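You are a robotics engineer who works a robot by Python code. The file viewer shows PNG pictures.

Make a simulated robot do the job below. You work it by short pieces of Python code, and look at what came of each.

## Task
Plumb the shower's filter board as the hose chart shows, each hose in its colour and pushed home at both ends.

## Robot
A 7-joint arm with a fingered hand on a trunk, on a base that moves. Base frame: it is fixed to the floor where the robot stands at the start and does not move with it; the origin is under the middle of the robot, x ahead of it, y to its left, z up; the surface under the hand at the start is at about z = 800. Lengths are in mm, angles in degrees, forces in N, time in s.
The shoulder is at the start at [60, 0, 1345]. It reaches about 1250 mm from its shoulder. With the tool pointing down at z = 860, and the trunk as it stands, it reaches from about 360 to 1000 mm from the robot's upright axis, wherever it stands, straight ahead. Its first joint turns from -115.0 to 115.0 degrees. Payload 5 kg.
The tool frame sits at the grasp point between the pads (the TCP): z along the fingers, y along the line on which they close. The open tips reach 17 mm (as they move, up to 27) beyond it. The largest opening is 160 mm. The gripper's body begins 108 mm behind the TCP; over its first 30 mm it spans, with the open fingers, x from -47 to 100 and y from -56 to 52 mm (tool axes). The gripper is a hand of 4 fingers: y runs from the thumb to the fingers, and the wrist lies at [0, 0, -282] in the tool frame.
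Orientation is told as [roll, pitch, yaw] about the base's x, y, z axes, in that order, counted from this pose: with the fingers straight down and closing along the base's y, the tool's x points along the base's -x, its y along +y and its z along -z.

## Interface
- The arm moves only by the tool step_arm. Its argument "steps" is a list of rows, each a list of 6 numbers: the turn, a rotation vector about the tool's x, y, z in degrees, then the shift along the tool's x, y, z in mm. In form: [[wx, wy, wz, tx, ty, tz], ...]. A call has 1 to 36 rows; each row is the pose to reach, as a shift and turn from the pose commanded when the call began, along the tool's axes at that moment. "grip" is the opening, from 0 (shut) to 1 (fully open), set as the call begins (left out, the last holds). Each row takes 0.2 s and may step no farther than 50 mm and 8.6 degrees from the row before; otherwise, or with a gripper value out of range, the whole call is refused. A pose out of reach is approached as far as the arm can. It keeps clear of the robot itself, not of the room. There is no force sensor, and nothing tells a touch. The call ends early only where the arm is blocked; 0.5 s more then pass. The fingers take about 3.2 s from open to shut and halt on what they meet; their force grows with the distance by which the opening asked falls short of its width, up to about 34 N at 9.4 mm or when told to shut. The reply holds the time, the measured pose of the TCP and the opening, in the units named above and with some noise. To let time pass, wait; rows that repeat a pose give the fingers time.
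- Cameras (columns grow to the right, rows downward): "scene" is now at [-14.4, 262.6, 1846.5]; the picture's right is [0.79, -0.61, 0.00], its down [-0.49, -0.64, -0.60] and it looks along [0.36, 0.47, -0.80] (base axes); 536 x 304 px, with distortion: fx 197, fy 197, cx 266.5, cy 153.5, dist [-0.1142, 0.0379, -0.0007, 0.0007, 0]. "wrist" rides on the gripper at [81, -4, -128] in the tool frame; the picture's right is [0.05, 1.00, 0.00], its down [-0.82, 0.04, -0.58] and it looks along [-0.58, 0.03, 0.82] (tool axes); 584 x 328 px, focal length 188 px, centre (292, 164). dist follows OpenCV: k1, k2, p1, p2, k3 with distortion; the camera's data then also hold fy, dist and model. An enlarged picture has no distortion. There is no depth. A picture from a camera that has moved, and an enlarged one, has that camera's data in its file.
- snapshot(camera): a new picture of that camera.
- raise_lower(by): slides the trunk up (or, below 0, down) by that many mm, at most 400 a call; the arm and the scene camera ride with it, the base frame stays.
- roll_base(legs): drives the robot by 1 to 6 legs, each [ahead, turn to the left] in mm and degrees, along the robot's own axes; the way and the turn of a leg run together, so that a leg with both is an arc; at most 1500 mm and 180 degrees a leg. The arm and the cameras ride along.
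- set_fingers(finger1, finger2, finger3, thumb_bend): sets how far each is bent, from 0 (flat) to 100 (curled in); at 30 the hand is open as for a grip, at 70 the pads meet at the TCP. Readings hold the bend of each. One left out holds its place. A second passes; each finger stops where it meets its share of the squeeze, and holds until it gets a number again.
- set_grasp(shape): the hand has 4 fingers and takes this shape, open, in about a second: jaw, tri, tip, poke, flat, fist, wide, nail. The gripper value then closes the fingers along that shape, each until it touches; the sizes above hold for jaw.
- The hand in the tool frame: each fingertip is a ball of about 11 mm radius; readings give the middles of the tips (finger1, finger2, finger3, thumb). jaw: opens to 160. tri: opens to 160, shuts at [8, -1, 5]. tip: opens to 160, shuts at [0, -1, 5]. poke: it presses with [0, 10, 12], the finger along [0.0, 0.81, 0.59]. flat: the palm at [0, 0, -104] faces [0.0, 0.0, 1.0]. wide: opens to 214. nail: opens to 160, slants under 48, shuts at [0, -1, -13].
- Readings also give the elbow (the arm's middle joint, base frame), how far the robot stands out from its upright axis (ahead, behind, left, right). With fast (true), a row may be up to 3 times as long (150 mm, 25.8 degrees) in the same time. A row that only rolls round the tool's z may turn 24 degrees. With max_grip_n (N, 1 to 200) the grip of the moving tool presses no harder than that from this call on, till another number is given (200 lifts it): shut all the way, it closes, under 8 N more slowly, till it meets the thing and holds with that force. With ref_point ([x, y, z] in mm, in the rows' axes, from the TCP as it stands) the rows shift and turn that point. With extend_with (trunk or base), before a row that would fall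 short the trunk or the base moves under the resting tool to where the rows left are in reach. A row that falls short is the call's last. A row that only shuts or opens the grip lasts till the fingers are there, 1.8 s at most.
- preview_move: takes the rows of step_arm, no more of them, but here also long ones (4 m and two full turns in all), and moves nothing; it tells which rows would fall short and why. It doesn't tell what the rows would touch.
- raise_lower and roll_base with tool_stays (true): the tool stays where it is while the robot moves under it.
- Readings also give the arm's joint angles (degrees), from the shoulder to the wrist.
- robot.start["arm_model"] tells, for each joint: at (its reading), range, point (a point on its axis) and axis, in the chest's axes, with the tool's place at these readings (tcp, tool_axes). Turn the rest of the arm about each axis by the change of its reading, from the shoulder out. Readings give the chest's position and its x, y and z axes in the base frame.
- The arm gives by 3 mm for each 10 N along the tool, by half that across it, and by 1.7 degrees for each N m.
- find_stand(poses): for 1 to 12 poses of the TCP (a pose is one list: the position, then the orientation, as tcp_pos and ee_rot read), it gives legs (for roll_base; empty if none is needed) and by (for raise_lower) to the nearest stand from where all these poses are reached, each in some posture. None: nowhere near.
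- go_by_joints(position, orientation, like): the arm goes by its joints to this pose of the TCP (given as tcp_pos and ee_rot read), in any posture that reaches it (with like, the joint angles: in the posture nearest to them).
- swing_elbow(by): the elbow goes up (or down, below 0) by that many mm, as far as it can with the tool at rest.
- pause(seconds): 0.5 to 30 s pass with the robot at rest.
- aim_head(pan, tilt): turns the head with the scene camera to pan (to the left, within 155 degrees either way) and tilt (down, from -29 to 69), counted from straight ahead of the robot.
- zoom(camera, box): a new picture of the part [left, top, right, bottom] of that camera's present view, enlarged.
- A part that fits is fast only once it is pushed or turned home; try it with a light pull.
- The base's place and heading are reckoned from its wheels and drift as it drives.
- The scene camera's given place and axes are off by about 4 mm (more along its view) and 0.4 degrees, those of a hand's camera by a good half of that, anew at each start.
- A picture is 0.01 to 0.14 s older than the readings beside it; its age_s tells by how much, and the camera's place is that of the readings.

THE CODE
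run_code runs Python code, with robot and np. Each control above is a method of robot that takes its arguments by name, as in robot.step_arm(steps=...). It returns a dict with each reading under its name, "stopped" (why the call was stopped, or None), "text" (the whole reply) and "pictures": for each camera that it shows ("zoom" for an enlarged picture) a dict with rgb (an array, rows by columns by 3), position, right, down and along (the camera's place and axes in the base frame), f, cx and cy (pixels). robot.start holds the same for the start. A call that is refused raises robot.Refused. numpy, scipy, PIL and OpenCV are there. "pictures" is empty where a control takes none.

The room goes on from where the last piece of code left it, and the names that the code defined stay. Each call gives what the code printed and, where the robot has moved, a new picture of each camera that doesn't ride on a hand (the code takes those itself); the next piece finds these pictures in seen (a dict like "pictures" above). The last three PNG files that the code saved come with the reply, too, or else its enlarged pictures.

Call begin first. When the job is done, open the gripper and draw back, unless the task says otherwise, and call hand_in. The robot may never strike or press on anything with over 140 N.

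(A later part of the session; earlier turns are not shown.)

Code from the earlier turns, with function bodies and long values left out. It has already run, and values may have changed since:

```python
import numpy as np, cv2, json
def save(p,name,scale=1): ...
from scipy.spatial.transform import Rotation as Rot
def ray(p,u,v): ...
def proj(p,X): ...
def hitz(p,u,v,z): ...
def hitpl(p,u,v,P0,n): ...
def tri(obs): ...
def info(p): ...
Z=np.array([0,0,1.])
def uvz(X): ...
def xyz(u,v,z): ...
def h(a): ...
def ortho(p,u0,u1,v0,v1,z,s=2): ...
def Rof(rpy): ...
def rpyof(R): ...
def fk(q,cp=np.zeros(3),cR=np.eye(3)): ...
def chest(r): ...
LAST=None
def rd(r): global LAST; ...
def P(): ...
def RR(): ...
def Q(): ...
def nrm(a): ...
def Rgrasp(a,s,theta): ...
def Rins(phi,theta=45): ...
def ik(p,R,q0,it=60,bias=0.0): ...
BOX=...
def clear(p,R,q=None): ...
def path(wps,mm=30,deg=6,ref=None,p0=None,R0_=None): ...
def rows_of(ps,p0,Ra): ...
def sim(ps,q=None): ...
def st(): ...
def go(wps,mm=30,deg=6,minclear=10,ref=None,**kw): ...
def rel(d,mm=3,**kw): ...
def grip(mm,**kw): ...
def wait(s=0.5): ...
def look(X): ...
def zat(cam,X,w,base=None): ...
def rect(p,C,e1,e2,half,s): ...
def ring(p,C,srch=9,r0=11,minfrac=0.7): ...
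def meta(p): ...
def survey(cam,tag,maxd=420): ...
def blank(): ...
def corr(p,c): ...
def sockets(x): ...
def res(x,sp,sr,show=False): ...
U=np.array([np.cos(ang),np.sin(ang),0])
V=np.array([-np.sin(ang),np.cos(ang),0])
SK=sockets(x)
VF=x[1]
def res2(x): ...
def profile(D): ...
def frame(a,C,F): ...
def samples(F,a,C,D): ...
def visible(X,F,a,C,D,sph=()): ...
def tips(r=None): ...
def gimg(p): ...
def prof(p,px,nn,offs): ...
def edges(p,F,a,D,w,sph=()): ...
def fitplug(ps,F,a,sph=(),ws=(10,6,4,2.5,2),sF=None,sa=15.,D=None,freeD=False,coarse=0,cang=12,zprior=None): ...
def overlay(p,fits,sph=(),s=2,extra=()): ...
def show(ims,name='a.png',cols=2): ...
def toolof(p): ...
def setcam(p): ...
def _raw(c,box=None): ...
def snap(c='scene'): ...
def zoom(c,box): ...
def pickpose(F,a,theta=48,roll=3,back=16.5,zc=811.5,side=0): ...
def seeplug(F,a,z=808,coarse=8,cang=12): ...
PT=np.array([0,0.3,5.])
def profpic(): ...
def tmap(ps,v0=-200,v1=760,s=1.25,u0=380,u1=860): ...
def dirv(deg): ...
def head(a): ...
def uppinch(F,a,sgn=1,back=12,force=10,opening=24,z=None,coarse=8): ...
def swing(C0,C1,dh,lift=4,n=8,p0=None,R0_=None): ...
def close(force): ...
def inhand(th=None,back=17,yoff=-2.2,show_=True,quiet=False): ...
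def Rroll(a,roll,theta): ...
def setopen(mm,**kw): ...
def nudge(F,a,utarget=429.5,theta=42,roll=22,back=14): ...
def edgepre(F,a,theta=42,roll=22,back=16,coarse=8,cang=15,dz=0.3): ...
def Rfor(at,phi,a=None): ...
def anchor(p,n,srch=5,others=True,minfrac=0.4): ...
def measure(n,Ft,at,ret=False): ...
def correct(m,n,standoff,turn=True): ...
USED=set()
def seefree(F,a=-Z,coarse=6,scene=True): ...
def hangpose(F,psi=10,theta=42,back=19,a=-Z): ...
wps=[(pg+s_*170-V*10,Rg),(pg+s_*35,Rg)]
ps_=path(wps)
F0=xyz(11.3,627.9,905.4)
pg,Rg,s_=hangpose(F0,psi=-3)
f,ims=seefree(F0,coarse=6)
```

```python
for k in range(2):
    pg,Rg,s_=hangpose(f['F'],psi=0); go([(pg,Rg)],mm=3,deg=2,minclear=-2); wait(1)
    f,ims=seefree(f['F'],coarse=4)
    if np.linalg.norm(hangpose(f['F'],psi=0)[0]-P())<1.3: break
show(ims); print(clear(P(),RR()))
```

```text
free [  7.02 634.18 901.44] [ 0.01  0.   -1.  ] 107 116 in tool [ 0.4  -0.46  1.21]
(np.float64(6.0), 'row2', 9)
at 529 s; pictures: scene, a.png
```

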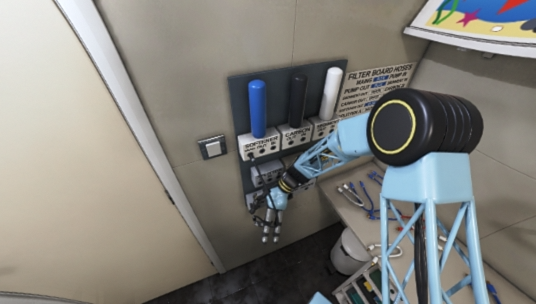

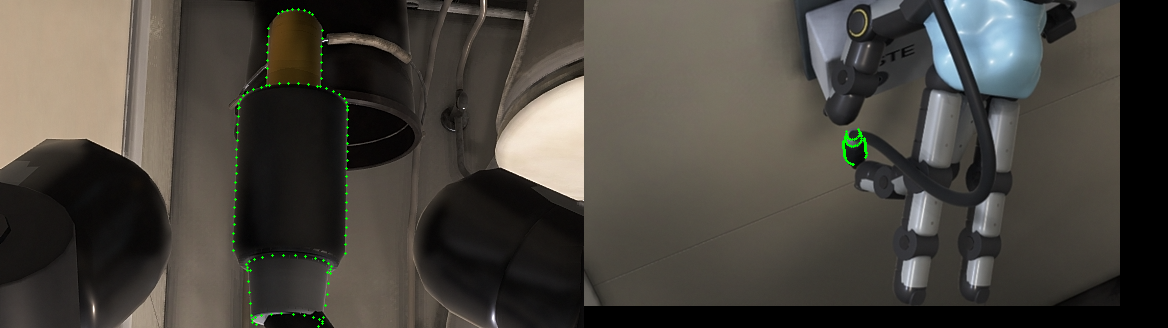

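```python
def shut():
    grip(0,max_grip_n=200); wait(0.5); o=LAST['opening']; rd(robot.set_fingers(finger1=0,finger3=0)); T=np.array(LAST['fingertips']); print('opening',o,'gap %.1f'%(T[1,1]-T[3,1]),T.tolist())
shut()
Ft,at,im1=inhand([42],back=18,yoff=0)
show([im1,zat('scene',P(),90)])
```

```text
opening 13.0 gap 31.3 [[30.4, 125.8, -15.6], [1.3, 15.4, 5.1], [-30.2, 123.2, -12.9], [0.2, -15.9, 2.8]]
inhand F [12.95  1.   19.73] theta 43.2 yaw -2.3 back 19.6 off [-0.44  1.48  0.5 ] 63 60 t 533.0
at 533 s; pictures: scene, a.png
```

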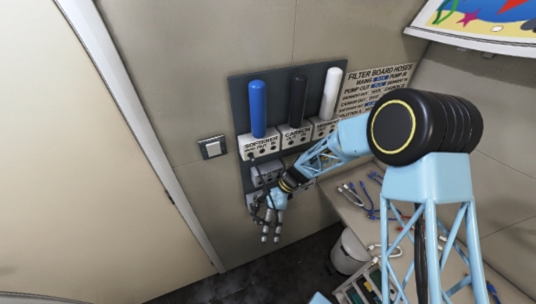

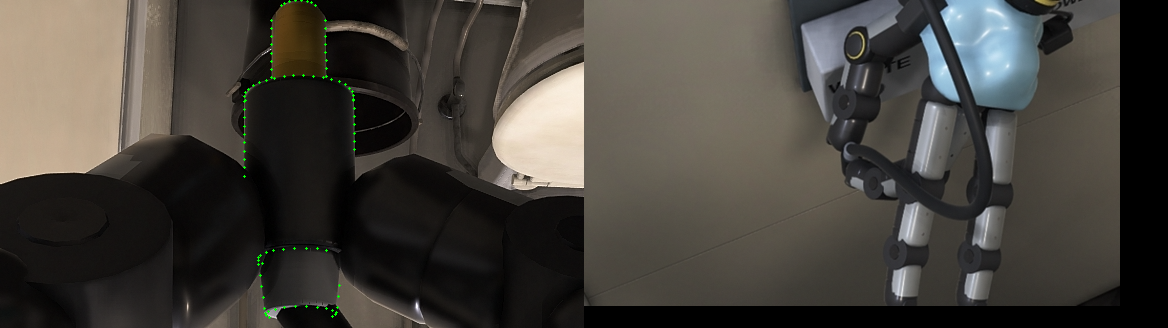

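```python
n='WASTE'; Rg=Rfor(at,90); tipt=Ft+at*14; jt=Ft-at*32
J0=P()+RR()@jt; J1=SK[n]-V*(46+35); Rm=Rot.from_matrix([RR(),Rg]).mean().as_matrix()
wps=[((J0+J1)/2-V*8-Rm@jt,Rm),(J1-Rg@jt,Rg),(SK[n]-V*15-Rg@tipt,Rg)]
print(sim(path(wps,15,4,jt)))
go(wps,mm=12,deg=4,minclear=3,ref=jt); st(); look(SK[n]+Z*60+60*U)
m=measure(n,Ft,at); show(m['ims']+[zat('scene',SK[n]+Z*100-V*60,200)])
```

```text
(array([  0.14,  79.26,  42.29, 122.95,  94.2 ,  46.2 , -15.11]), np.float64(3.080958622338377e-05), (np.float64(13.7), 'row2', 9))
uvz [ 48.92 647.68 881.6 ] q [  2.3  81.5  44.6 123.   93.   42.8 -15.6] elbow [ 507.58  237.11 1211.5 ] open 130.9 stop None t 538.2
tip err u,v,z [ -0.22 -16.24  -1.86] tilt u 4.6 z -4.8 inl 39 43 Ft [13.19  1.9  19.38] th 47.8 | ([-0.7, -1.0, 0.4], [('WASTE', 72)]) ([-0.7, -0.2, -0.3], [('WASTE', 72), ('SPRAYER', 72)])
at 540 s; pictures: scene, a.png
```

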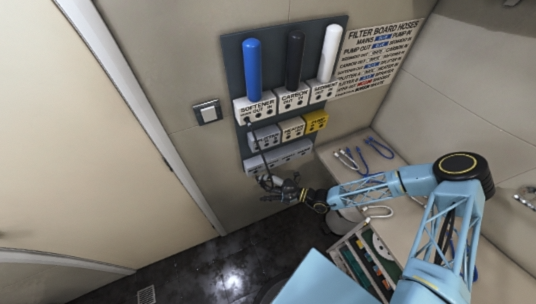

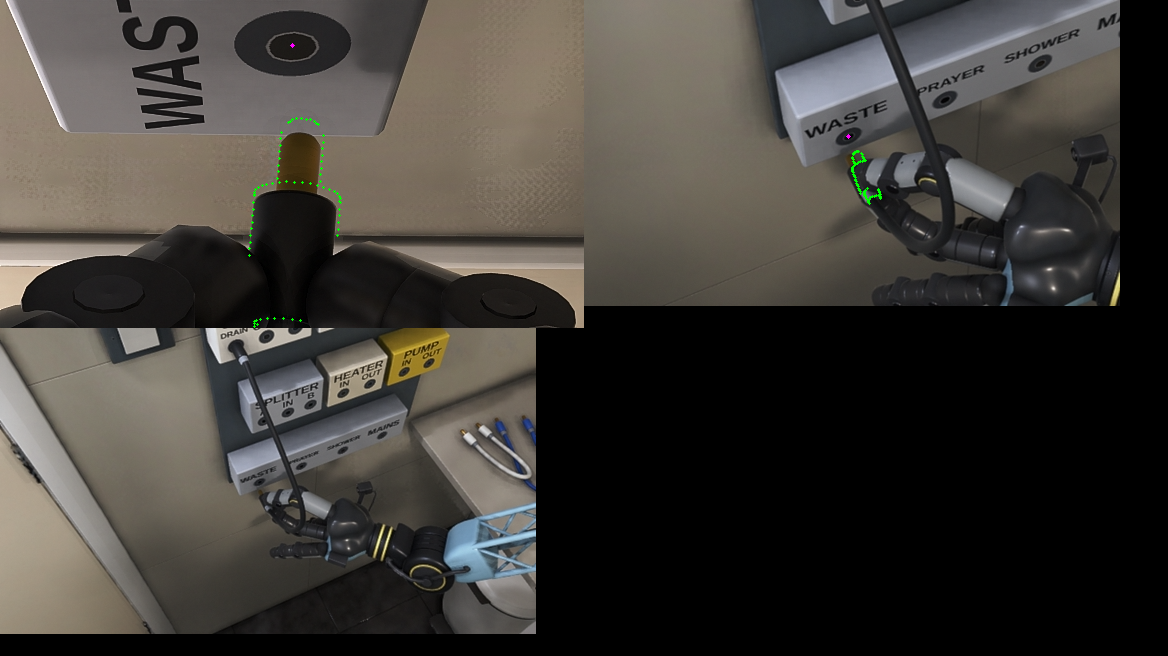

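```python
print(LAST['fingertips']); Ft,at,im1=inhand([40,50],back=17,yoff=0); print(LAST['fingertips'])
m=measure(n,Ft,at); show([im1]+m['ims'])
```

```text
[[30.4, 125.8, -15.6], [0.2, 13.8, 5.1], [-30.1, 120.0, -10.6], [1.1, -15.9, 3.3]]
inhand F [ 8.8   1.87 24.6 ] theta 44.3 yaw 3.0 back 20.2 off [-5.31  0.5   5.14] 63 58 t 540.2
[[30.4, 125.8, -15.6], [0.2, 13.8, 5.1], [-30.1, 120.0, -10.6], [1.1, -15.9, 3.3]]
tip err u,v,z [ -7.26 -15.68  -1.9 ] tilt u 1.0 z -5.3 inl 74 77 Ft [ 9.05  1.83 23.98] th 44.2 | ([-0.7, -1.0, 0.4], [('WASTE', 58)]) ([-0.8, -0.2, -0.3], [('WASTE', 72), ('SPRAYER', 72)])
at 540 s; pictures: a.png
```

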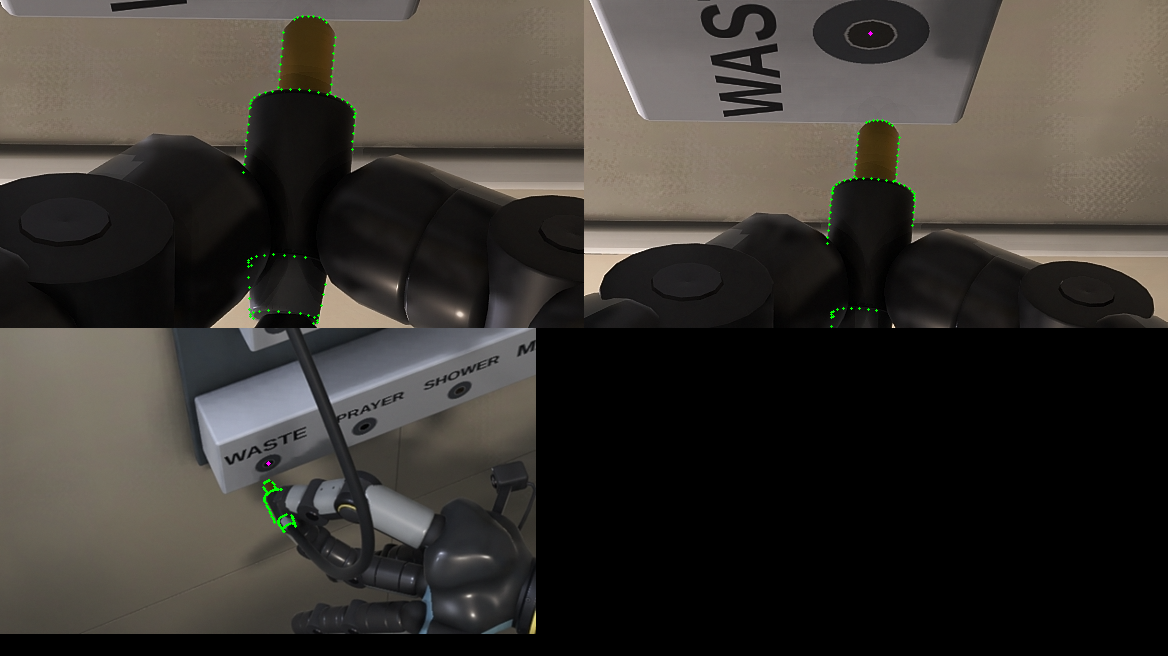

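```python
def align(n,m,tol=0.6,maxit=4):
    for k in range(maxit):
        correct(m,n,3.5,turn=(k==0 or np.degrees(np.arccos(m['f']['a']@V))>4)); m=measure(n,m['Ft'],m['at'])
        if m['f']['inl']<0.7*m['f']['n'] or m['f']['n']<35: show(m['ims']); raise Exception('bad fit')
        if max(abs(m['e'][0]),abs(m['e'][2]))<tol: break
    return m
m=align(n,m); ims=m['ims']
rel(V*(-m['e'][1]+5)-m['e'][0]*U-m['e'][2]*Z,mm=1.5); m2=measure(n,m['Ft'],m['at']); st()
show(ims+m2['ims'])
```

```text
tip err u,v,z [ 1.27 -4.29  0.43] tilt u -1.3 z -0.4 inl 103 106 Ft [ 9.26  1.83 23.14] th 42.9 | ([-0.4, -0.8, 0.6], [('WASTE', 67)]) ([-0.7, -0.2, -0.3], [('WASTE', 64), ('SPRAYER', 72)])
tip err u,v,z [ 0.77 -2.86  0.4 ] tilt u -1.4 z -0.4 inl 104 105 Ft [ 9.25  1.81 23.1 ] th 42.8 | ([-0.5, -1.1, 0.0], [('WASTE', 69)]) ([-0.7, -0.2, -0.3], [('WASTE', 63), ('SPRAYER', 72)])
tip err u,v,z [-0.5  -3.2   0.32] tilt u -1.4 z -0.2 inl 99 107 Ft [ 9.66  1.77 22.16] th 42.8 | ([-0.3, -0.7, -0.2], [('WASTE', 65)]) ([-0.5, -0.1, -0.2], [('WASTE', 66), ('SPRAYER', 72)])
tip err u,v,z [-0.96  4.2  -0.54] tilt u -9.8 z 0.7 inl 23 30 Ft [ 9.68  1.52 21.87] th 34.3 | ([-0.4, -1.0, 0.8], [('WASTE', 72)]) ([-0.8, -0.2, -0.3], [('WASTE', 72), ('SPRAYER', 59)])
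uvz [ 57.37 667.76 878.95] q [  1.2  83.6  44.5 118.3  87.5  45.7 -14.2] elbow [ 502.53  243.96 1193.1 ] open 125.6 stop None t 546.1
at 549 s; pictures: scene, a.png
```

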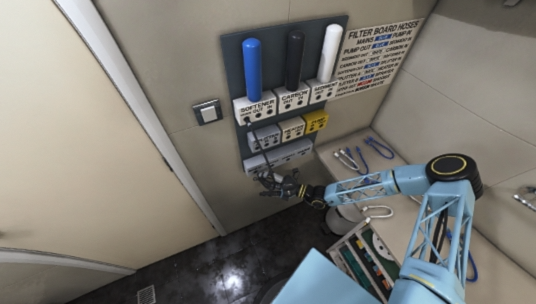

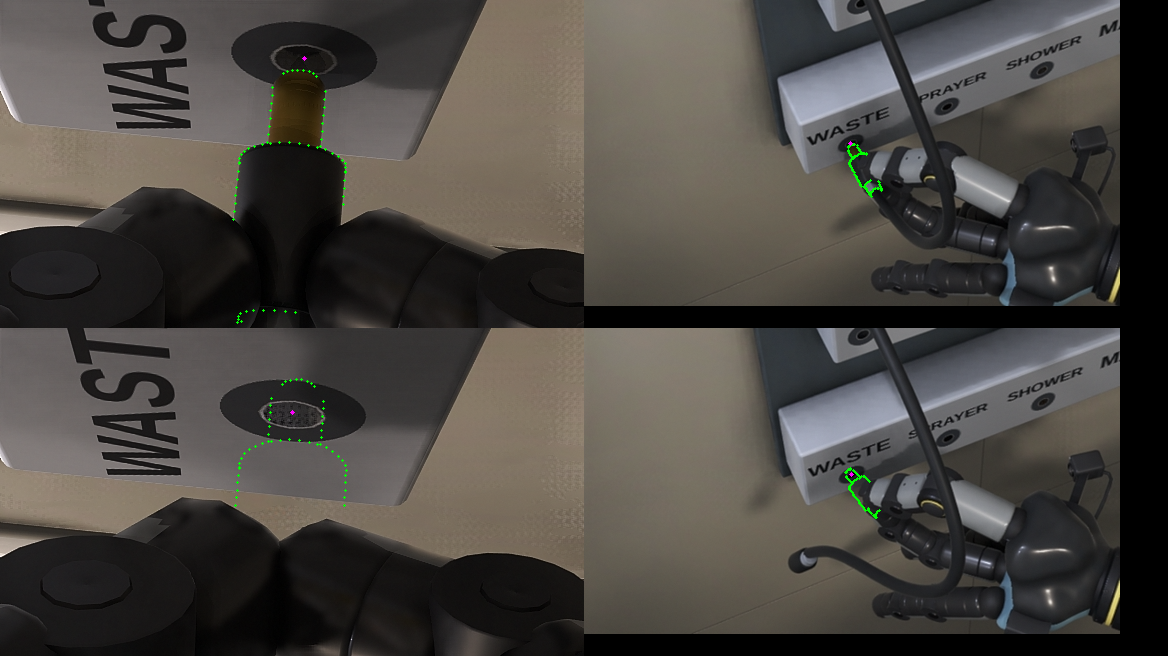

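```python
setopen(34)
go([(P()+U*60-V*10,None),(xyz(200,630,930),Rins(90,45))],mm=20); wait(3)
w=snap('wrist'); s=snap(); pS=zat('scene',xyz(10,630,900),90,s); show([w,pS])
```

```text
at 558 s; pictures: scene, a.png
```

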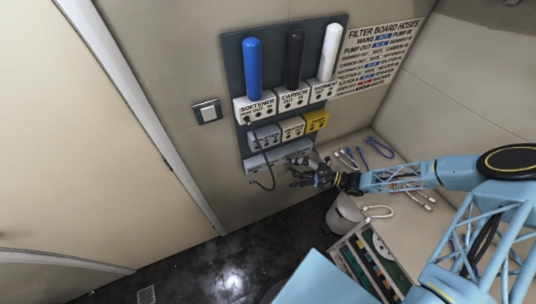

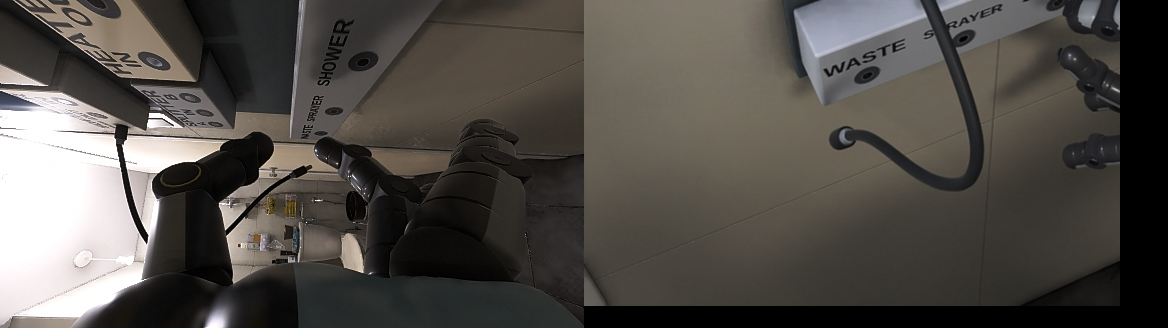

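```python
def tri2(o1,o2):
    F,e=tri(o1); B,e2=tri(o2); print('tri',uvz(F),np.round(e,1),uvz(nrm(F-B)),np.linalg.norm(F-B)); return F,nrm(F-B)
Fg,ag=tri2([(w,303,171),(pS,838-584,142)],[(w,290,177),(pS,847-584,134)])
f,ims=seefree(Fg,ag,coarse=8); wait(10); f,ims2=seefree(f['F'],f['a'],coarse=8); show(ims+ims2)
```

```text
tri [  1.04 639.37 904.1 ] [0.2 0.2] [-0.17  0.42 -0.89] 27.742420084729424
free [  3.27 642.85 900.55] [-0.12  0.48 -0.87] 91 92 in tool [-134.2    13.31  135.35]
free [  3.33 642.78 900.54] [-0.12  0.48 -0.87] 107 111 in tool [-134.28   13.37  135.2 ]
at 568 s; pictures: scene, a.png
```

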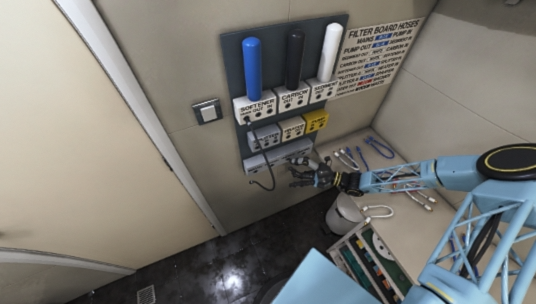

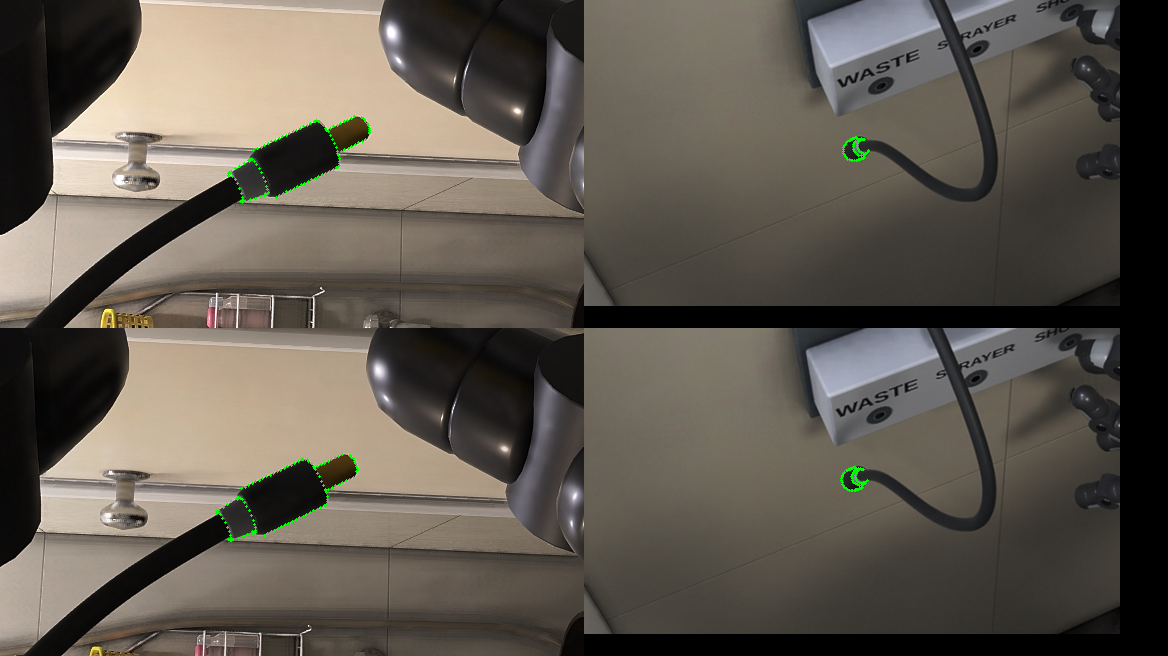

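```python
PT=np.array([0.3,0.2,4.2])
def hangpose(F,a,psi=0,theta=42,back=17,deep=0.7):
    s=U*np.cos(np.radians(psi))-V*np.sin(np.radians(psi)); s=nrm(s-a*(s@a)); R=Rgrasp(a,s,theta); return F-back*a-deep*s-R@PT,R,s
def grabfree(f,psi=0,theta=42,back=17,pre=True,minclear=3):
    pg,Rg,s_=hangpose(f['F'],f['a'],psi,theta,back)
    if pre: go([(pg+s_*130,Rg),(pg+s_*30,Rg)],mm=15,deg=5,minclear=minclear); f,ims=seefree(f['F'],f['a'])
    for k in range(4):
        pg,Rg,s_=hangpose(f['F'],f['a'],psi,theta,back); go([(pg,Rg)],mm=4,deg=2,minclear=-3); wait(0.5)
        f,ims=seefree(f['F'],f['a'],coarse=5)
        if f['inl']<0.75*f['n'] or f['n']<50: show(ims); raise Exception('bad fit')
        d=RR().T@(hangpose(f['F'],f['a'],psi,theta,back)[0]-P()); print('   left',d)
        if np.hypot(d[0],d[2])<1.1 and abs(d[1])<2.5: break
    return f,ims
f,ims=grabfree(f)
grip(0,max_grip_n=200); wait(0.5); print(LAST['fingertips'])
Ft,at,im1=inhand([42],back=17,yoff=0)
rd(robot.set_fingers(finger1=0,finger3=0)); print(LAST['fingertips']); Ft,at,im2=inhand([42],back=17,yoff=0)
show(ims+[im1,im2])
```

```text
free [  3.13 643.32 900.77] [-0.12  0.48 -0.87] 106 116 in tool [-22.01   0.13  17.8 ]
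free [  2.35 643.62 900.69] [-0.11  0.48 -0.87] 99 102 in tool [-3.27 -0.65 -0.42]
   left [-2.47 -0.65  1.53]
free [  1.81 643.4  901.05] [-0.11  0.48 -0.87] 85 89 in tool [ 0.    0.33 -1.54]
   left [0.81 0.34 0.41]
[[30.0, 101.3, 2.1], [-0.8, 15.2, 4.9], [-30.6, 102.1, 2.4], [0.3, -16.6, 3.0]]
inhand F [13.39  0.79 15.09] theta 43.0 yaw -1.7 back 16.9 off [ 1.58  1.08 -1.43] 75 71 t 580.7
[[30.2, 126.4, -15.7], [-0.8, 15.2, 4.9], [-29.9, 123.4, -13.4], [0.3, -16.6, 3.0]]
inhand F [13.34  0.79 15.2 ] theta 43.0 yaw -1.7 back 16.9 off [ 1.51  1.08 -1.37] 69 67 t 582.2
at 582 s; pictures: scene, a.png
```

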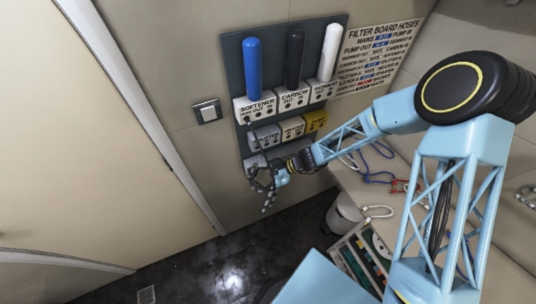

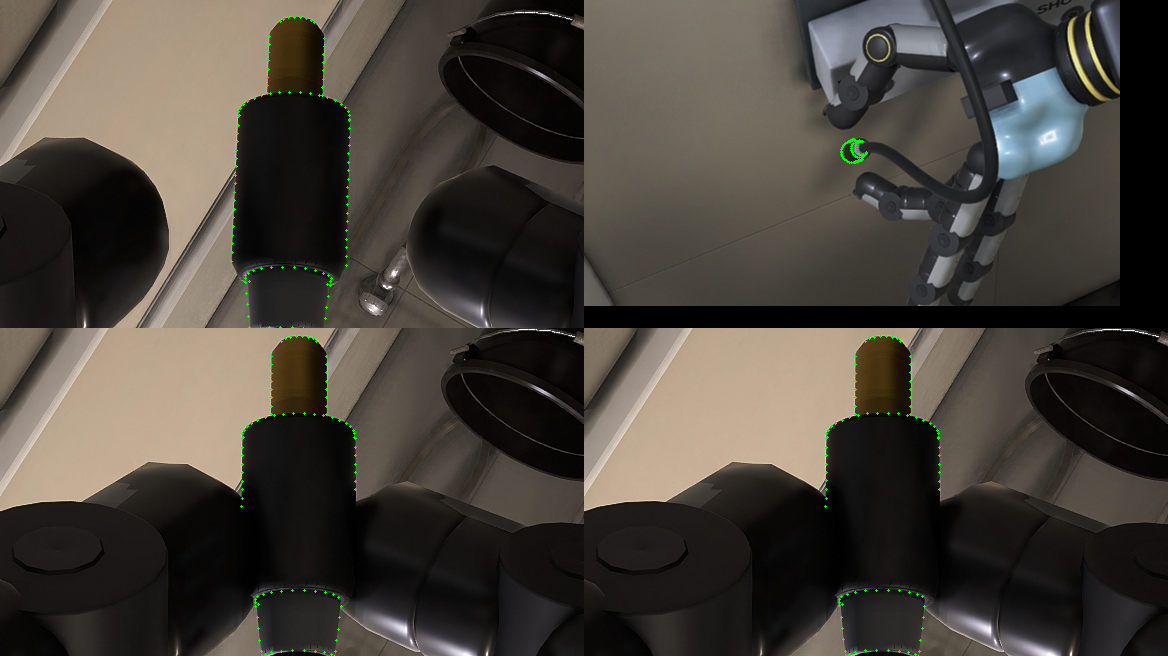

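```python
def carry(n,Ft,at,phi=90,stages=3,standoff=15,back=17,via=8):
    Rg=Rfor(at,phi); tipt=Ft+at*14; jt=Ft-at*32
    J0=P()+RR()@jt; J1=SK[n]-V*(46+standoff+10); Ra=RR(); w_=Rot.from_matrix(Ra.T@Rg).as_rotvec(); ims=[]
    for k in range(1,stages+1):
        t=k/stages; Rk=Ra@Rot.from_rotvec(w_*t).as_matrix(); J=J0+(J1-J0)*t-V*via*np.sin(np.pi*t)
        go([(J-Rk@jt,Rk)],mm=12,deg=4,minclear=2,ref=jt)
        Ft,at,im=inhand([np.degrees(np.arctan2(at[0],at[2]))],back=back,yoff=0); ims.append(im)
    Rg=Rfor(at,phi); tipt=Ft+at*14
    go([(SK[n]-V*standoff-Rg@tipt,Rg)],mm=8,deg=3,minclear=0,ref=tipt)
    return Ft,at,ims
Ft,at,ims=carry('WASTE',Ft,at)
m=measure(n,Ft,at); show(ims[-2:]+m['ims'])
```

```text
inhand F [14.91  0.94 13.4 ] theta 43.7 yaw -1.3 back 16.7 off [ 3.07  1.13 -2.89] 68 65 t 584.5
inhand F [16.62  1.28 11.24] theta 43.4 yaw -0.6 back 16.3 off [ 5.1   1.24 -4.81] 64 59 t 588.2
inhand F [16.46  1.45 11.52] theta 43.2 yaw 0.2 back 16.4 off [ 4.94  1.2  -4.64] 65 63 t 590.2
tip err u,v,z [  2.12 -16.73  -1.51] tilt u 1.5 z -0.2 inl 81 81 Ft [17.14  1.36 10.29] th 44.3 | ([0.1, 0.2, 1.3], [('WASTE', 72)]) ([-0.7, -0.2, -0.3], [('WASTE', 72), ('SPRAYER', 72)])
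at 591 s; pictures: scene, a.png
```

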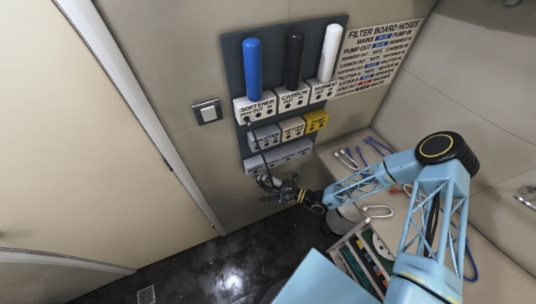

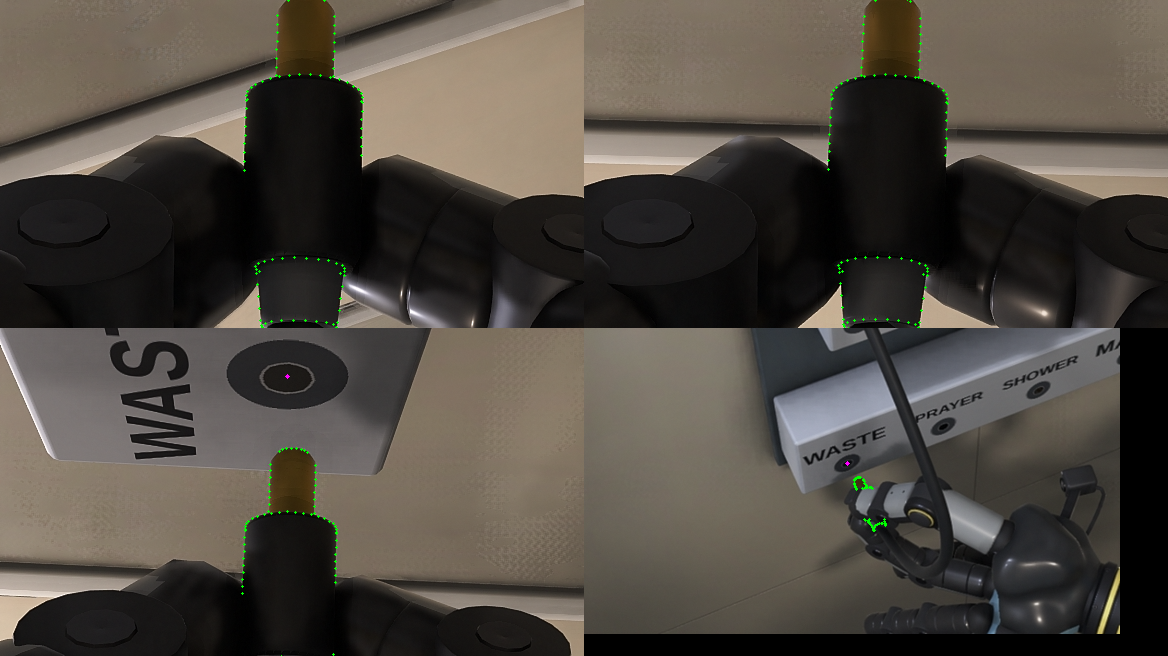

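```python
go([(P()-V*25,None)],mm=8); setopen(36); wait(1)
go([(P()+U*50,None),(xyz(150,630,930),Rins(90,45))],mm=15); wait(3)
w=snap('wrist'); s=snap(); pS=zat('scene',xyz(10,630,900),90,s); show([w,pS])
```

```text
at 602 s; pictures: scene, a.png
```

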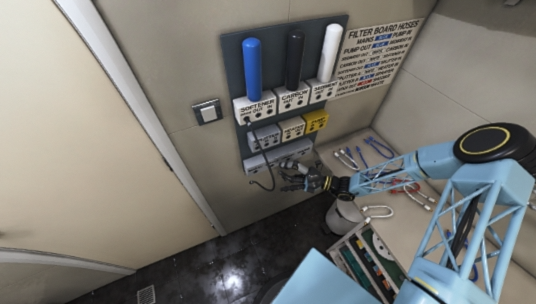

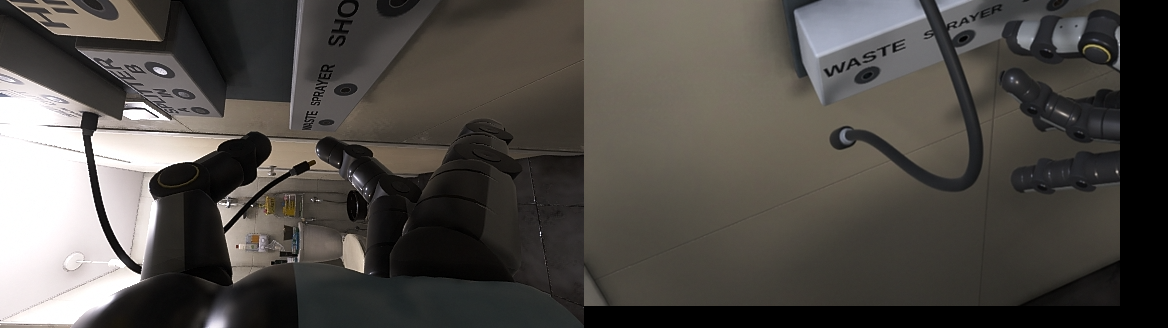

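```python
setopen(30)
f,ims=seefree(f['F'],f['a'],coarse=8)
f,ims=grabfree(f,back=16)
def shut(force):
    grip(0,max_grip_n=force); wait(0.5); o=LAST['opening']; rd(robot.set_fingers(finger1=0,finger3=0)); T=np.array(LAST['fingertips']); print('opening',o,'gap %.1f'%(T[1,1]-T[3,1]),T.tolist())
shut(8)
Ft,at,im1=inhand([42],back=16,yoff=0)
Ft,at,ims=carry('WASTE',Ft,at,back=16); print(LAST['fingertips'])
m=measure(n,Ft,at); show([im1,ims[-1]]+m['ims'])
```

```text
free [  3.76 643.54 900.44] [-0.12  0.48 -0.87] 109 111 in tool [-99.75  12.07 100.85]
free [  2.96 644.07 900.1 ] [-0.11  0.48 -0.87] 103 114 in tool [-25.27   0.43  18.39]
free [  2.39 644.04 900.55] [-0.11  0.48 -0.87] 94 100 in tool [-0.79 -0.28 -2.86]
   left [ 0.7  -0.28 -0.17]
opening 11.9 gap 34.1 [[30.4, 106.1, 0.0], [0.0, 16.4, 6.2], [-30.2, 111.8, -4.4], [-0.3, -17.7, 4.3]]
inhand F [12.08  0.16 15.91] theta 42.8 yaw -1.2 back 16.6 off [ 0.51  0.3  -0.47] 71 71 t 614.6
inhand F [12.54  0.63 15.26] theta 43.4 yaw 0.6 back 16.4 off [ 0.93  0.25 -0.89] 68 66 t 616.7
inhand F [12.58  1.02 15.15] theta 44.1 yaw 2.4 back 16.4 off [ 0.87  0.13 -0.85] 62 59 t 618.9
inhand F [12.68  1.71 15.42] theta 45.0 yaw 5.2 back 16.8 off [ 0.58 -0.02 -0.58] 64 62 t 621.4
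[[29.8, 107.0, -1.3], [-0.3, 15.2, 5.5], [-29.9, 110.6, -3.4], [-0.3, -17.7, 4.3]]
tip err u,v,z [  0.2  -16.06  -0.21] tilt u 1.0 z -0.4 inl 65 68 Ft [12.69  1.77 15.55] th 46.1 | ([-0.5, -0.9, 0.3], [('WASTE', 72)]) ([-0.6, -0.2, -0.2], [('WASTE', 72), ('SPRAYER', 72)])
at 623 s; pictures: scene, a.png
```

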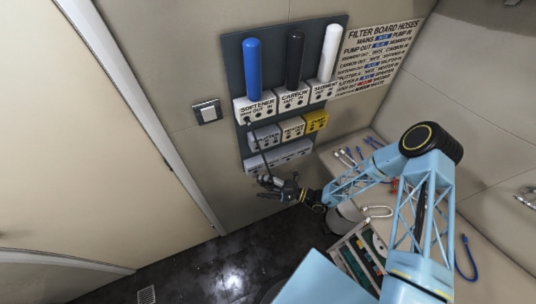

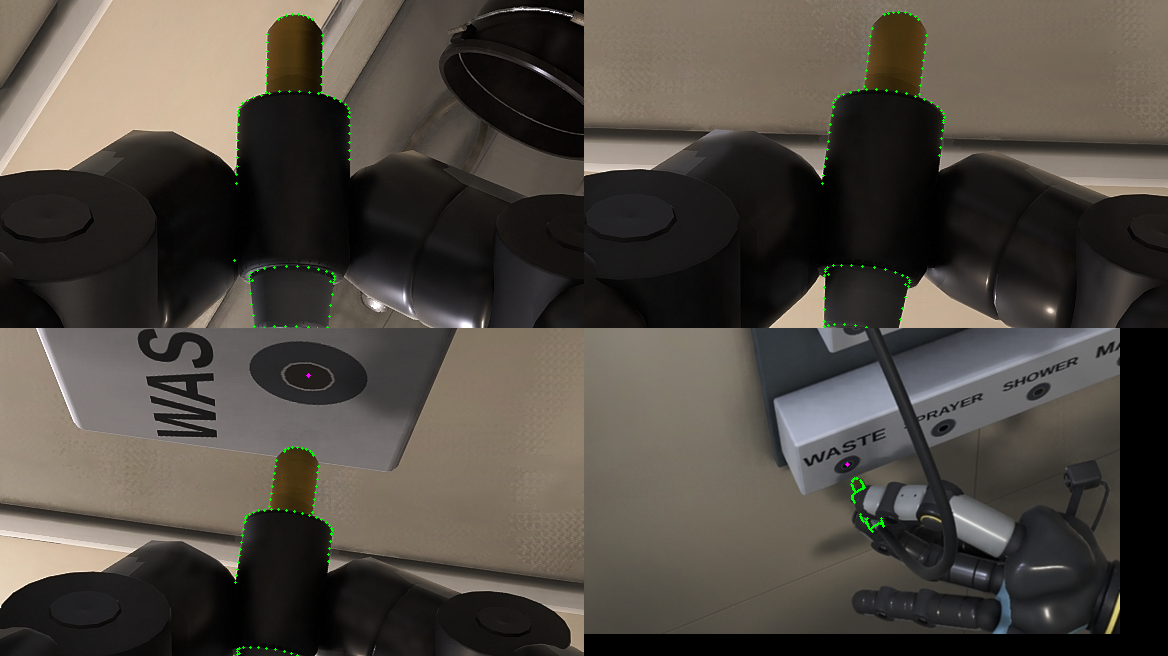

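```python
m=align(n,m); ims=m['ims']
rel(V*(-m['e'][1]+6.5)-m['e'][0]*U-m['e'][2]*Z,mm=1.5); m2=measure(n,m['Ft'],m['at']); st()
show(ims+m2['ims'])
```

```text
tip err u,v,z [ 2.45 -4.63  0.36] tilt u -1.6 z -0.0 inl 81 81 Ft [13.19  1.72 13.98] th 44.6 | ([-0.4, -0.8, 0.8], [('WASTE', 67)]) ([-0.7, -0.3, -0.3], [('WASTE', 64), ('SPRAYER', 72)])
tip err u,v,z [ 0.23 -3.55 -0.51] tilt u -1.8 z -0.0 inl 80 83 Ft [13.28  1.71 13.71] th 44.3 | ([-0.0, -0.1, 1.4], [('WASTE', 66)]) ([-0.7, -0.3, -0.3], [('WASTE', 65), ('SPRAYER', 72)])
tip err u,v,z [-1.55  4.42 -0.07] tilt u -6.2 z -1.1 inl 66 68 Ft [12.87  1.47 12.63] th 39.9 | ([-0.1, -0.2, -0.9], [('WASTE', 62)]) ([-0.7, -0.3, -0.3], [('WASTE', 50), ('SPRAYER', 72)])
uvz [ 47.42 671.45 880.8 ] q [-15.   73.9  28.7 116.1  94.8  66.9 -13.2] elbow [ 426.78  351.02 1268.2 ] open 113.8 stop None t 628.3
at 628 s; pictures: scene, a.png
```

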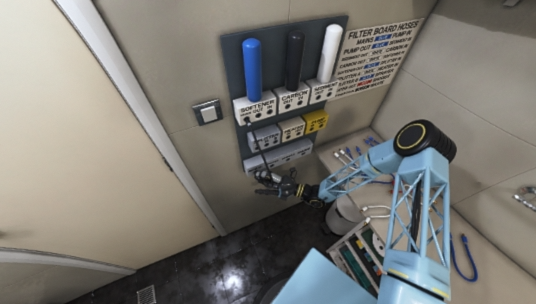

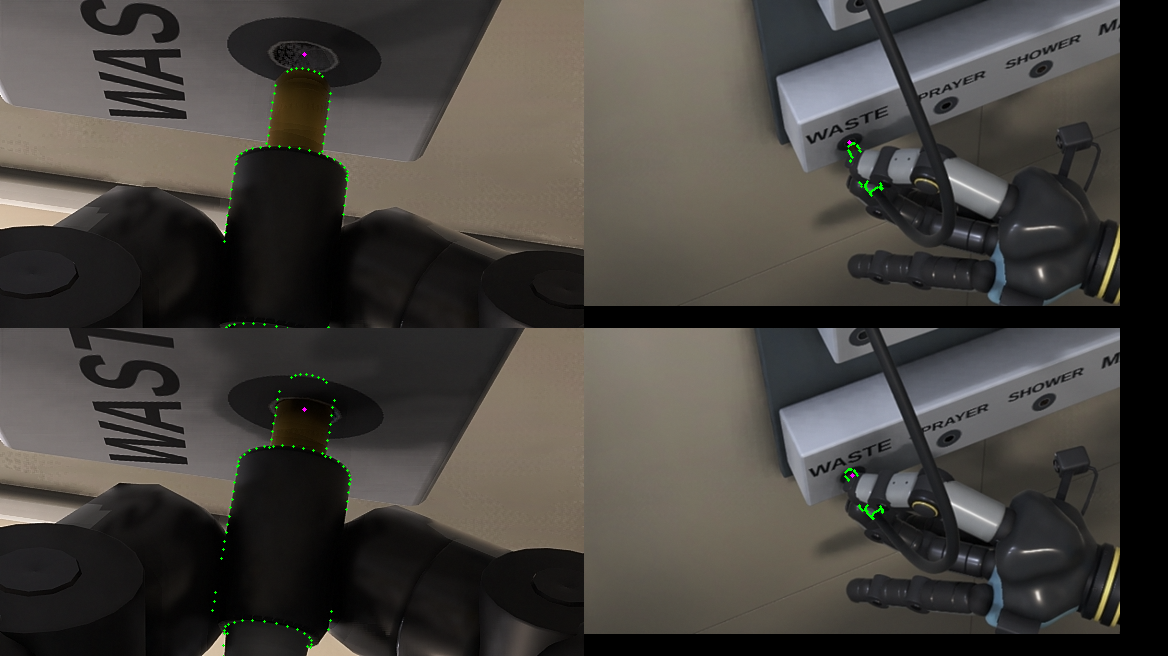

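```python
def push(n,m,maxlag=13,goal=13.6,step=2.5,minback=15.5):
    v0=P()@V; cmd=0; ims=[]
    for k in range(12):
        aa=uvz(m['f']['a']); lat=np.clip(0.5*25*np.array([aa[0]+0.03,aa[2]]),-1,1)
        rel(V*step+U*lat[0]+Z*lat[1],mm=1.5); cmd+=step; m=measure(n,m['Ft'],m['at']); lag=cmd-(P()@V-v0)
        nail=VF-(P()+RR()@PT)@V; print('   cmd %.1f lag %.1f pinch-face %.1f'%(cmd,lag,nail))
        if m['e'][1]>=goal or lag>maxlag or (nail<minback and lag>5): break
    return m,lag
rel(-1.5*U); grip(0,max_grip_n=200); rd(robot.set_fingers(finger1=0,finger3=0))
m2=measure(n,m2['Ft'],m2['at'])
m2,lag=push(n,m2); show(m2['ims'])
```

```text
tip err u,v,z [-1.71  4.56 -0.09] tilt u -6.4 z 0.5 inl 70 77 Ft [13.12  1.45 11.44] th 39.8 | ([-0.4, -1.1, 0.2], [('WASTE', 63)]) ([-0.7, -0.2, -0.3], [('WASTE', 50), ('SPRAYER', 72)])
tip err u,v,z [-1.26  6.32 -0.  ] tilt u -4.8 z 1.0 inl 64 66 Ft [13.57  1.41 10.94] th 41.3 | ([-0.1, -0.1, 0.3], [('WASTE', 62)]) ([-0.7, -0.3, -0.3], [('WASTE', 44), ('SPRAYER', 72)])
   cmd 2.5 lag 1.7 pinch-face 21.8
tip err u,v,z [-2.04  7.6   0.03] tilt u -5.3 z 0.9 inl 67 70 Ft [13.51  1.45 10.58] th 40.9 | ([-0.1, -0.2, 0.2], [('WASTE', 63)]) ([-0.7, -0.2, -0.3], [('WASTE', 39), ('SPRAYER', 72)])
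   cmd 5.0 lag 2.6 pinch-face 20.1
tip err u,v,z [-1.07  7.94  0.16] tilt u -6.4 z 0.7 inl 66 70 Ft [13.53  1.5   9.71] th 39.9 | ([-0.3, -0.8, 0.7], [('WASTE', 58)]) ([2.1, -1.3, -0.4], [('WASTE', 33), ('SPRAYER', 72)])
   cmd 7.5 lag 3.6 pinch-face 18.6
tip err u,v,z [-1.87  9.71  0.08] tilt u -3.5 z 0.3 inl 67 69 Ft [13.47  1.54  9.99] th 42.6 | ([-0.1, -0.3, 0.6], [('WASTE', 59)]) ([-0.7, -0.2, -0.3], [('SPRAYER', 72)])
   cmd 10.0 lag 4.9 pinch-face 17.5
tip err u,v,z [-1.3  14.    0.17] tilt u -1.0 z 0.5 inl 51 57 Ft [13.92  1.54 10.05] th 45.1 | ([0.1, 0.2, 0.8], [('WASTE', 48)]) ([-0.7, -0.2, -0.3], [('SPRAYER', 72)])
   cmd 12.5 lag 4.1 pinch-face 14.1
at 638 s; pictures: scene, a.png
```

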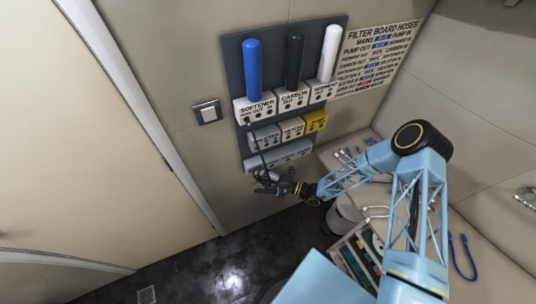

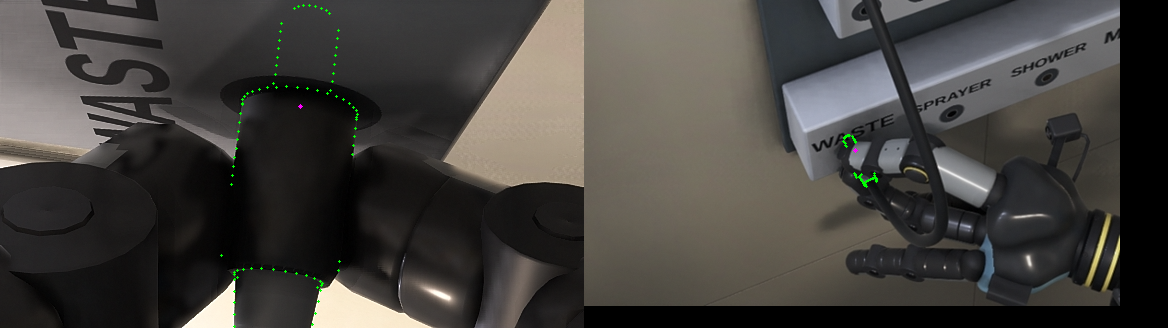

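```python
def finish(n,m,lag,pull=2.0,out=(45,110)):
    rel(-V*max(lag,0),mm=2); rel(-V*pull,mm=1); m=measure(n,m['Ft'],m['at']); d1=m['e'][1]
    rel(V*pull,mm=1); setopen(25,max_grip_n=200); m=measure(n,m['Ft'],m['at']); USED.add(n); print('DEPTH pulled %.1f released %.1f'%(d1,m['e'][1]))
    z=RR()[:,2]; s_=nrm(-(z-V*(z@V)))
    go([(P()-V*4+s_*3,None),(P()+s_*out[0]-V*12,None),(P()+s_*out[1]-V*70,None)],mm=10,minclear=-15)
    return m
m2=finish(n,m2,lag+1.5); wait(1)
show([m2['ims'][0],zat('scene',xyz(100,650,1050),200)])
```

```text
tip err u,v,z [-1.9  13.95  0.29] tilt u -2.4 z 1.1 inl 56 63 Ft [14.15  1.54 10.98] th 43.4 | ([0.2, 0.7, -0.0], [('WASTE', 47)]) ([-0.7, -0.2, -0.3], [('SPRAYER', 72)])
tip err u,v,z [-1.59 13.65  0.02] tilt u -1.7 z -1.8 inl 82 90 Ft [15.6   1.85 10.48] th 44.4 | ([-0.3, -0.7, -0.2], [('WASTE', 52)]) ([-0.6, -0.3, -0.3], [('SPRAYER', 72)])
DEPTH pulled 13.9 released 13.6
at 647 s; pictures: scene, a.png
```

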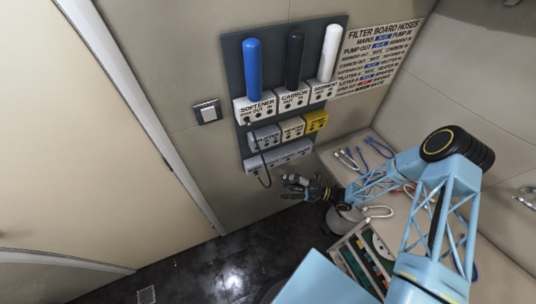

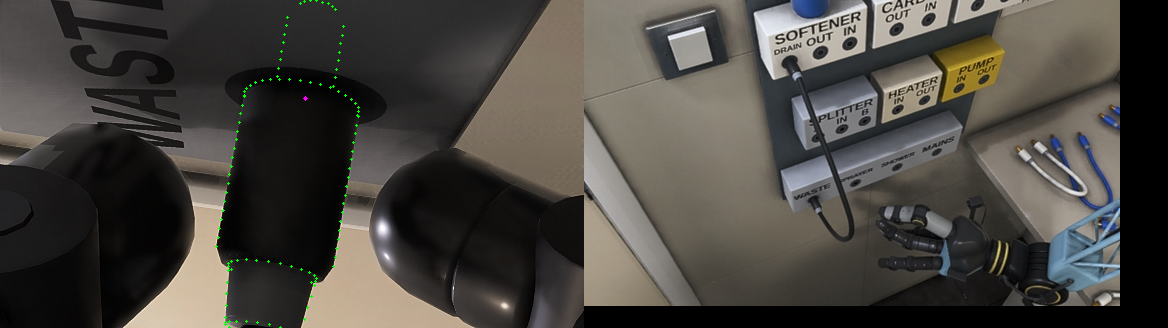

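```python
def overview():
    go([(xyz(470,330,1170),Rgrasp(-U,Z,95))],mm=35,deg=7); look(xyz(620,330,800)); w=snap('wrist'); s=zat('scene',xyz(620,330,800),200); return w,s
go([(xyz(330,520,1020),Rins(60,45))],mm=30,deg=6); w,s=overview(); st()
show([tmap(w),tmap(s)],cols=1)
```

```text
uvz [ 472.65  330.22 1170.8 ] q [ -4.7   4.7   9.8 117.5  -5.   53.8 -48.7] elbow [ 126.18   71.42 1661.2 ] open 26.1 stop None t 655.7
at 656 s; pictures: scene, a.png
```

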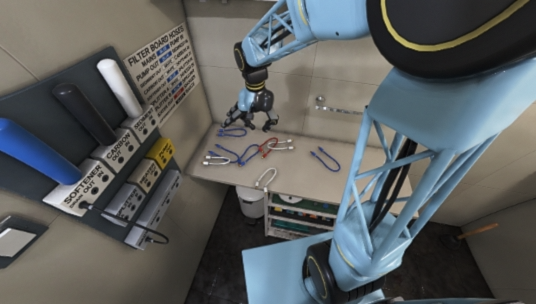

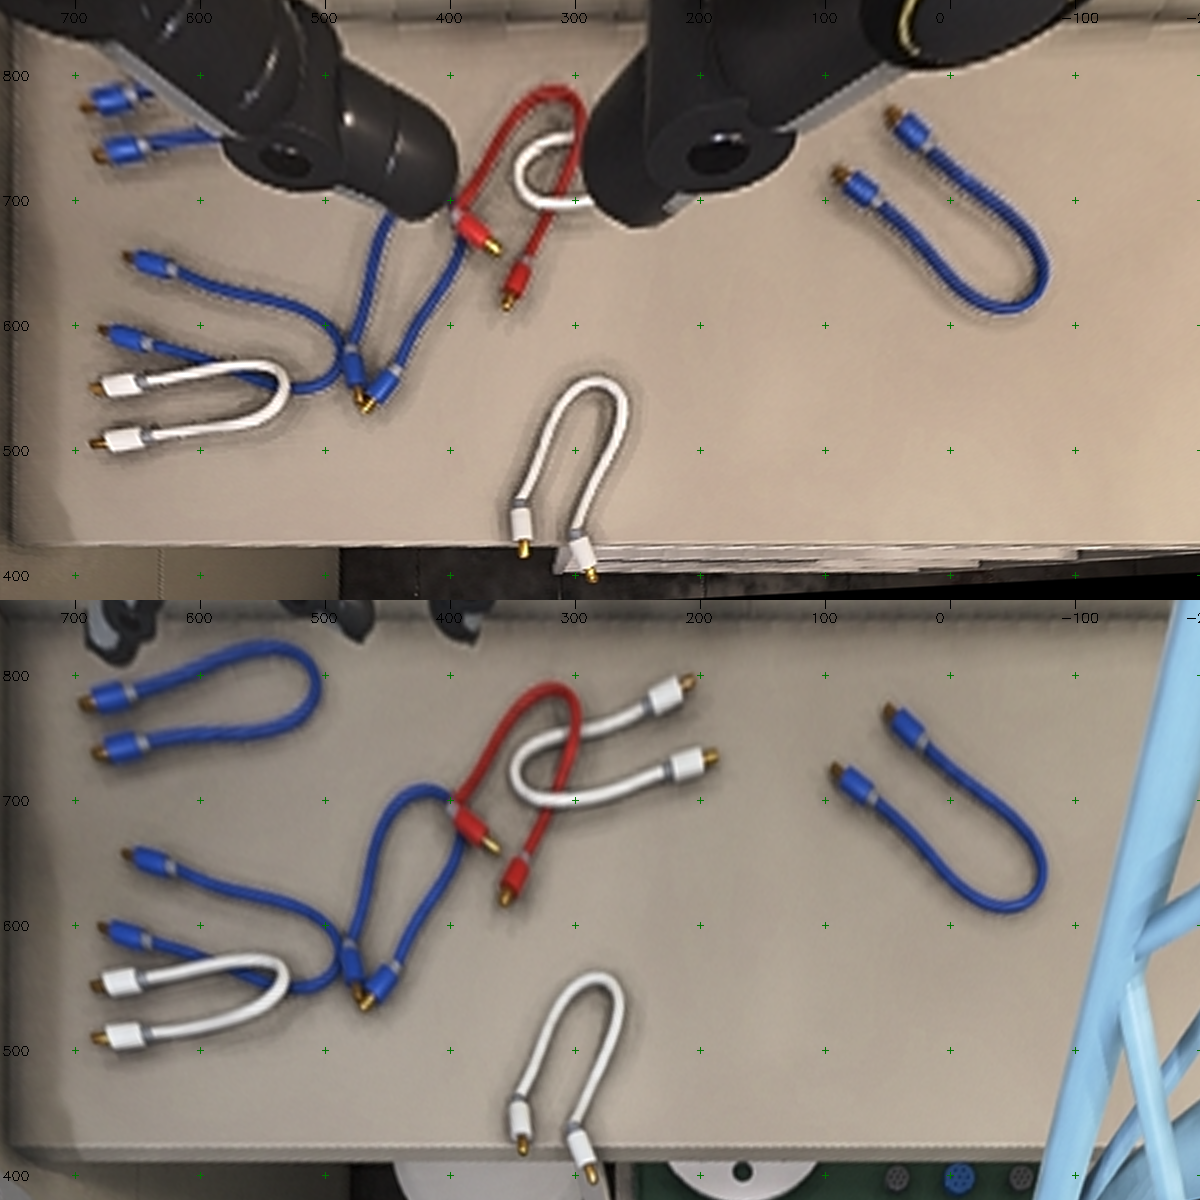

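```python
setopen(26,max_grip_n=8); print(LAST['fingertips'],LAST['bend'])
for b in [65,68,72]:
    rd(robot.set_fingers(finger2=b,thumb_bend=b)); print(b,LAST['fingertips'],LAST['bend'])
wait(1); print(LAST['fingertips'],LAST['bend'])
setopen(24); print(LAST['fingertips'],LAST['bend']); blank()
```

```text
[[30.0, 125.5, -15.2], [0.5, 22.8, 5.9], [-30.8, 125.6, -14.7], [0.4, -24.6, 4.1]] [0.0, 64.0, 2.0, 63.0]
65 [[30.0, 125.5, -15.2], [0.2, 21.4, 5.9], [-30.8, 125.6, -14.7], [0.2, -22.7, 3.7]] [0.0, 65.0, 2.0, 65.0]
68 [[30.0, 125.5, -15.2], [-0.3, 14.4, 6.2], [-30.8, 125.6, -14.7], [-0.3, -16.5, 5.6]] [0.0, 68.0, 2.0, 68.0]
72 [[30.0, 125.5, -15.2], [0.2, 9.5, 4.0], [-30.8, 125.6, -14.7], [0.1, -11.5, 2.7]] [0.0, 71.0, 2.0, 71.0]
[[30.0, 125.5, -15.2], [0.3, 8.5, 5.1], [-30.8, 125.6, -14.7], [0.1, -11.5, 2.7]] [0.0, 71.0, 2.0, 71.0]
[[30.0, 125.5, -15.2], [-0.3, 23.9, 5.8], [-30.8, 125.6, -14.7], [0.2, -24.0, 4.1]] [0.0, 64.0, 2.0, 64.0]
at 661 s; pictures: scene, a.png
```

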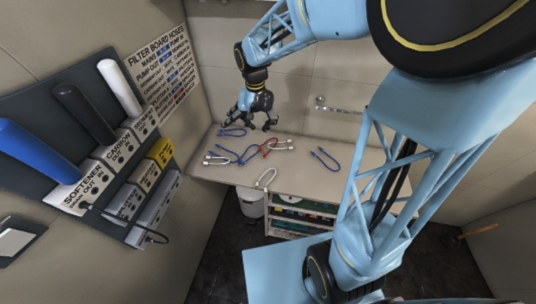

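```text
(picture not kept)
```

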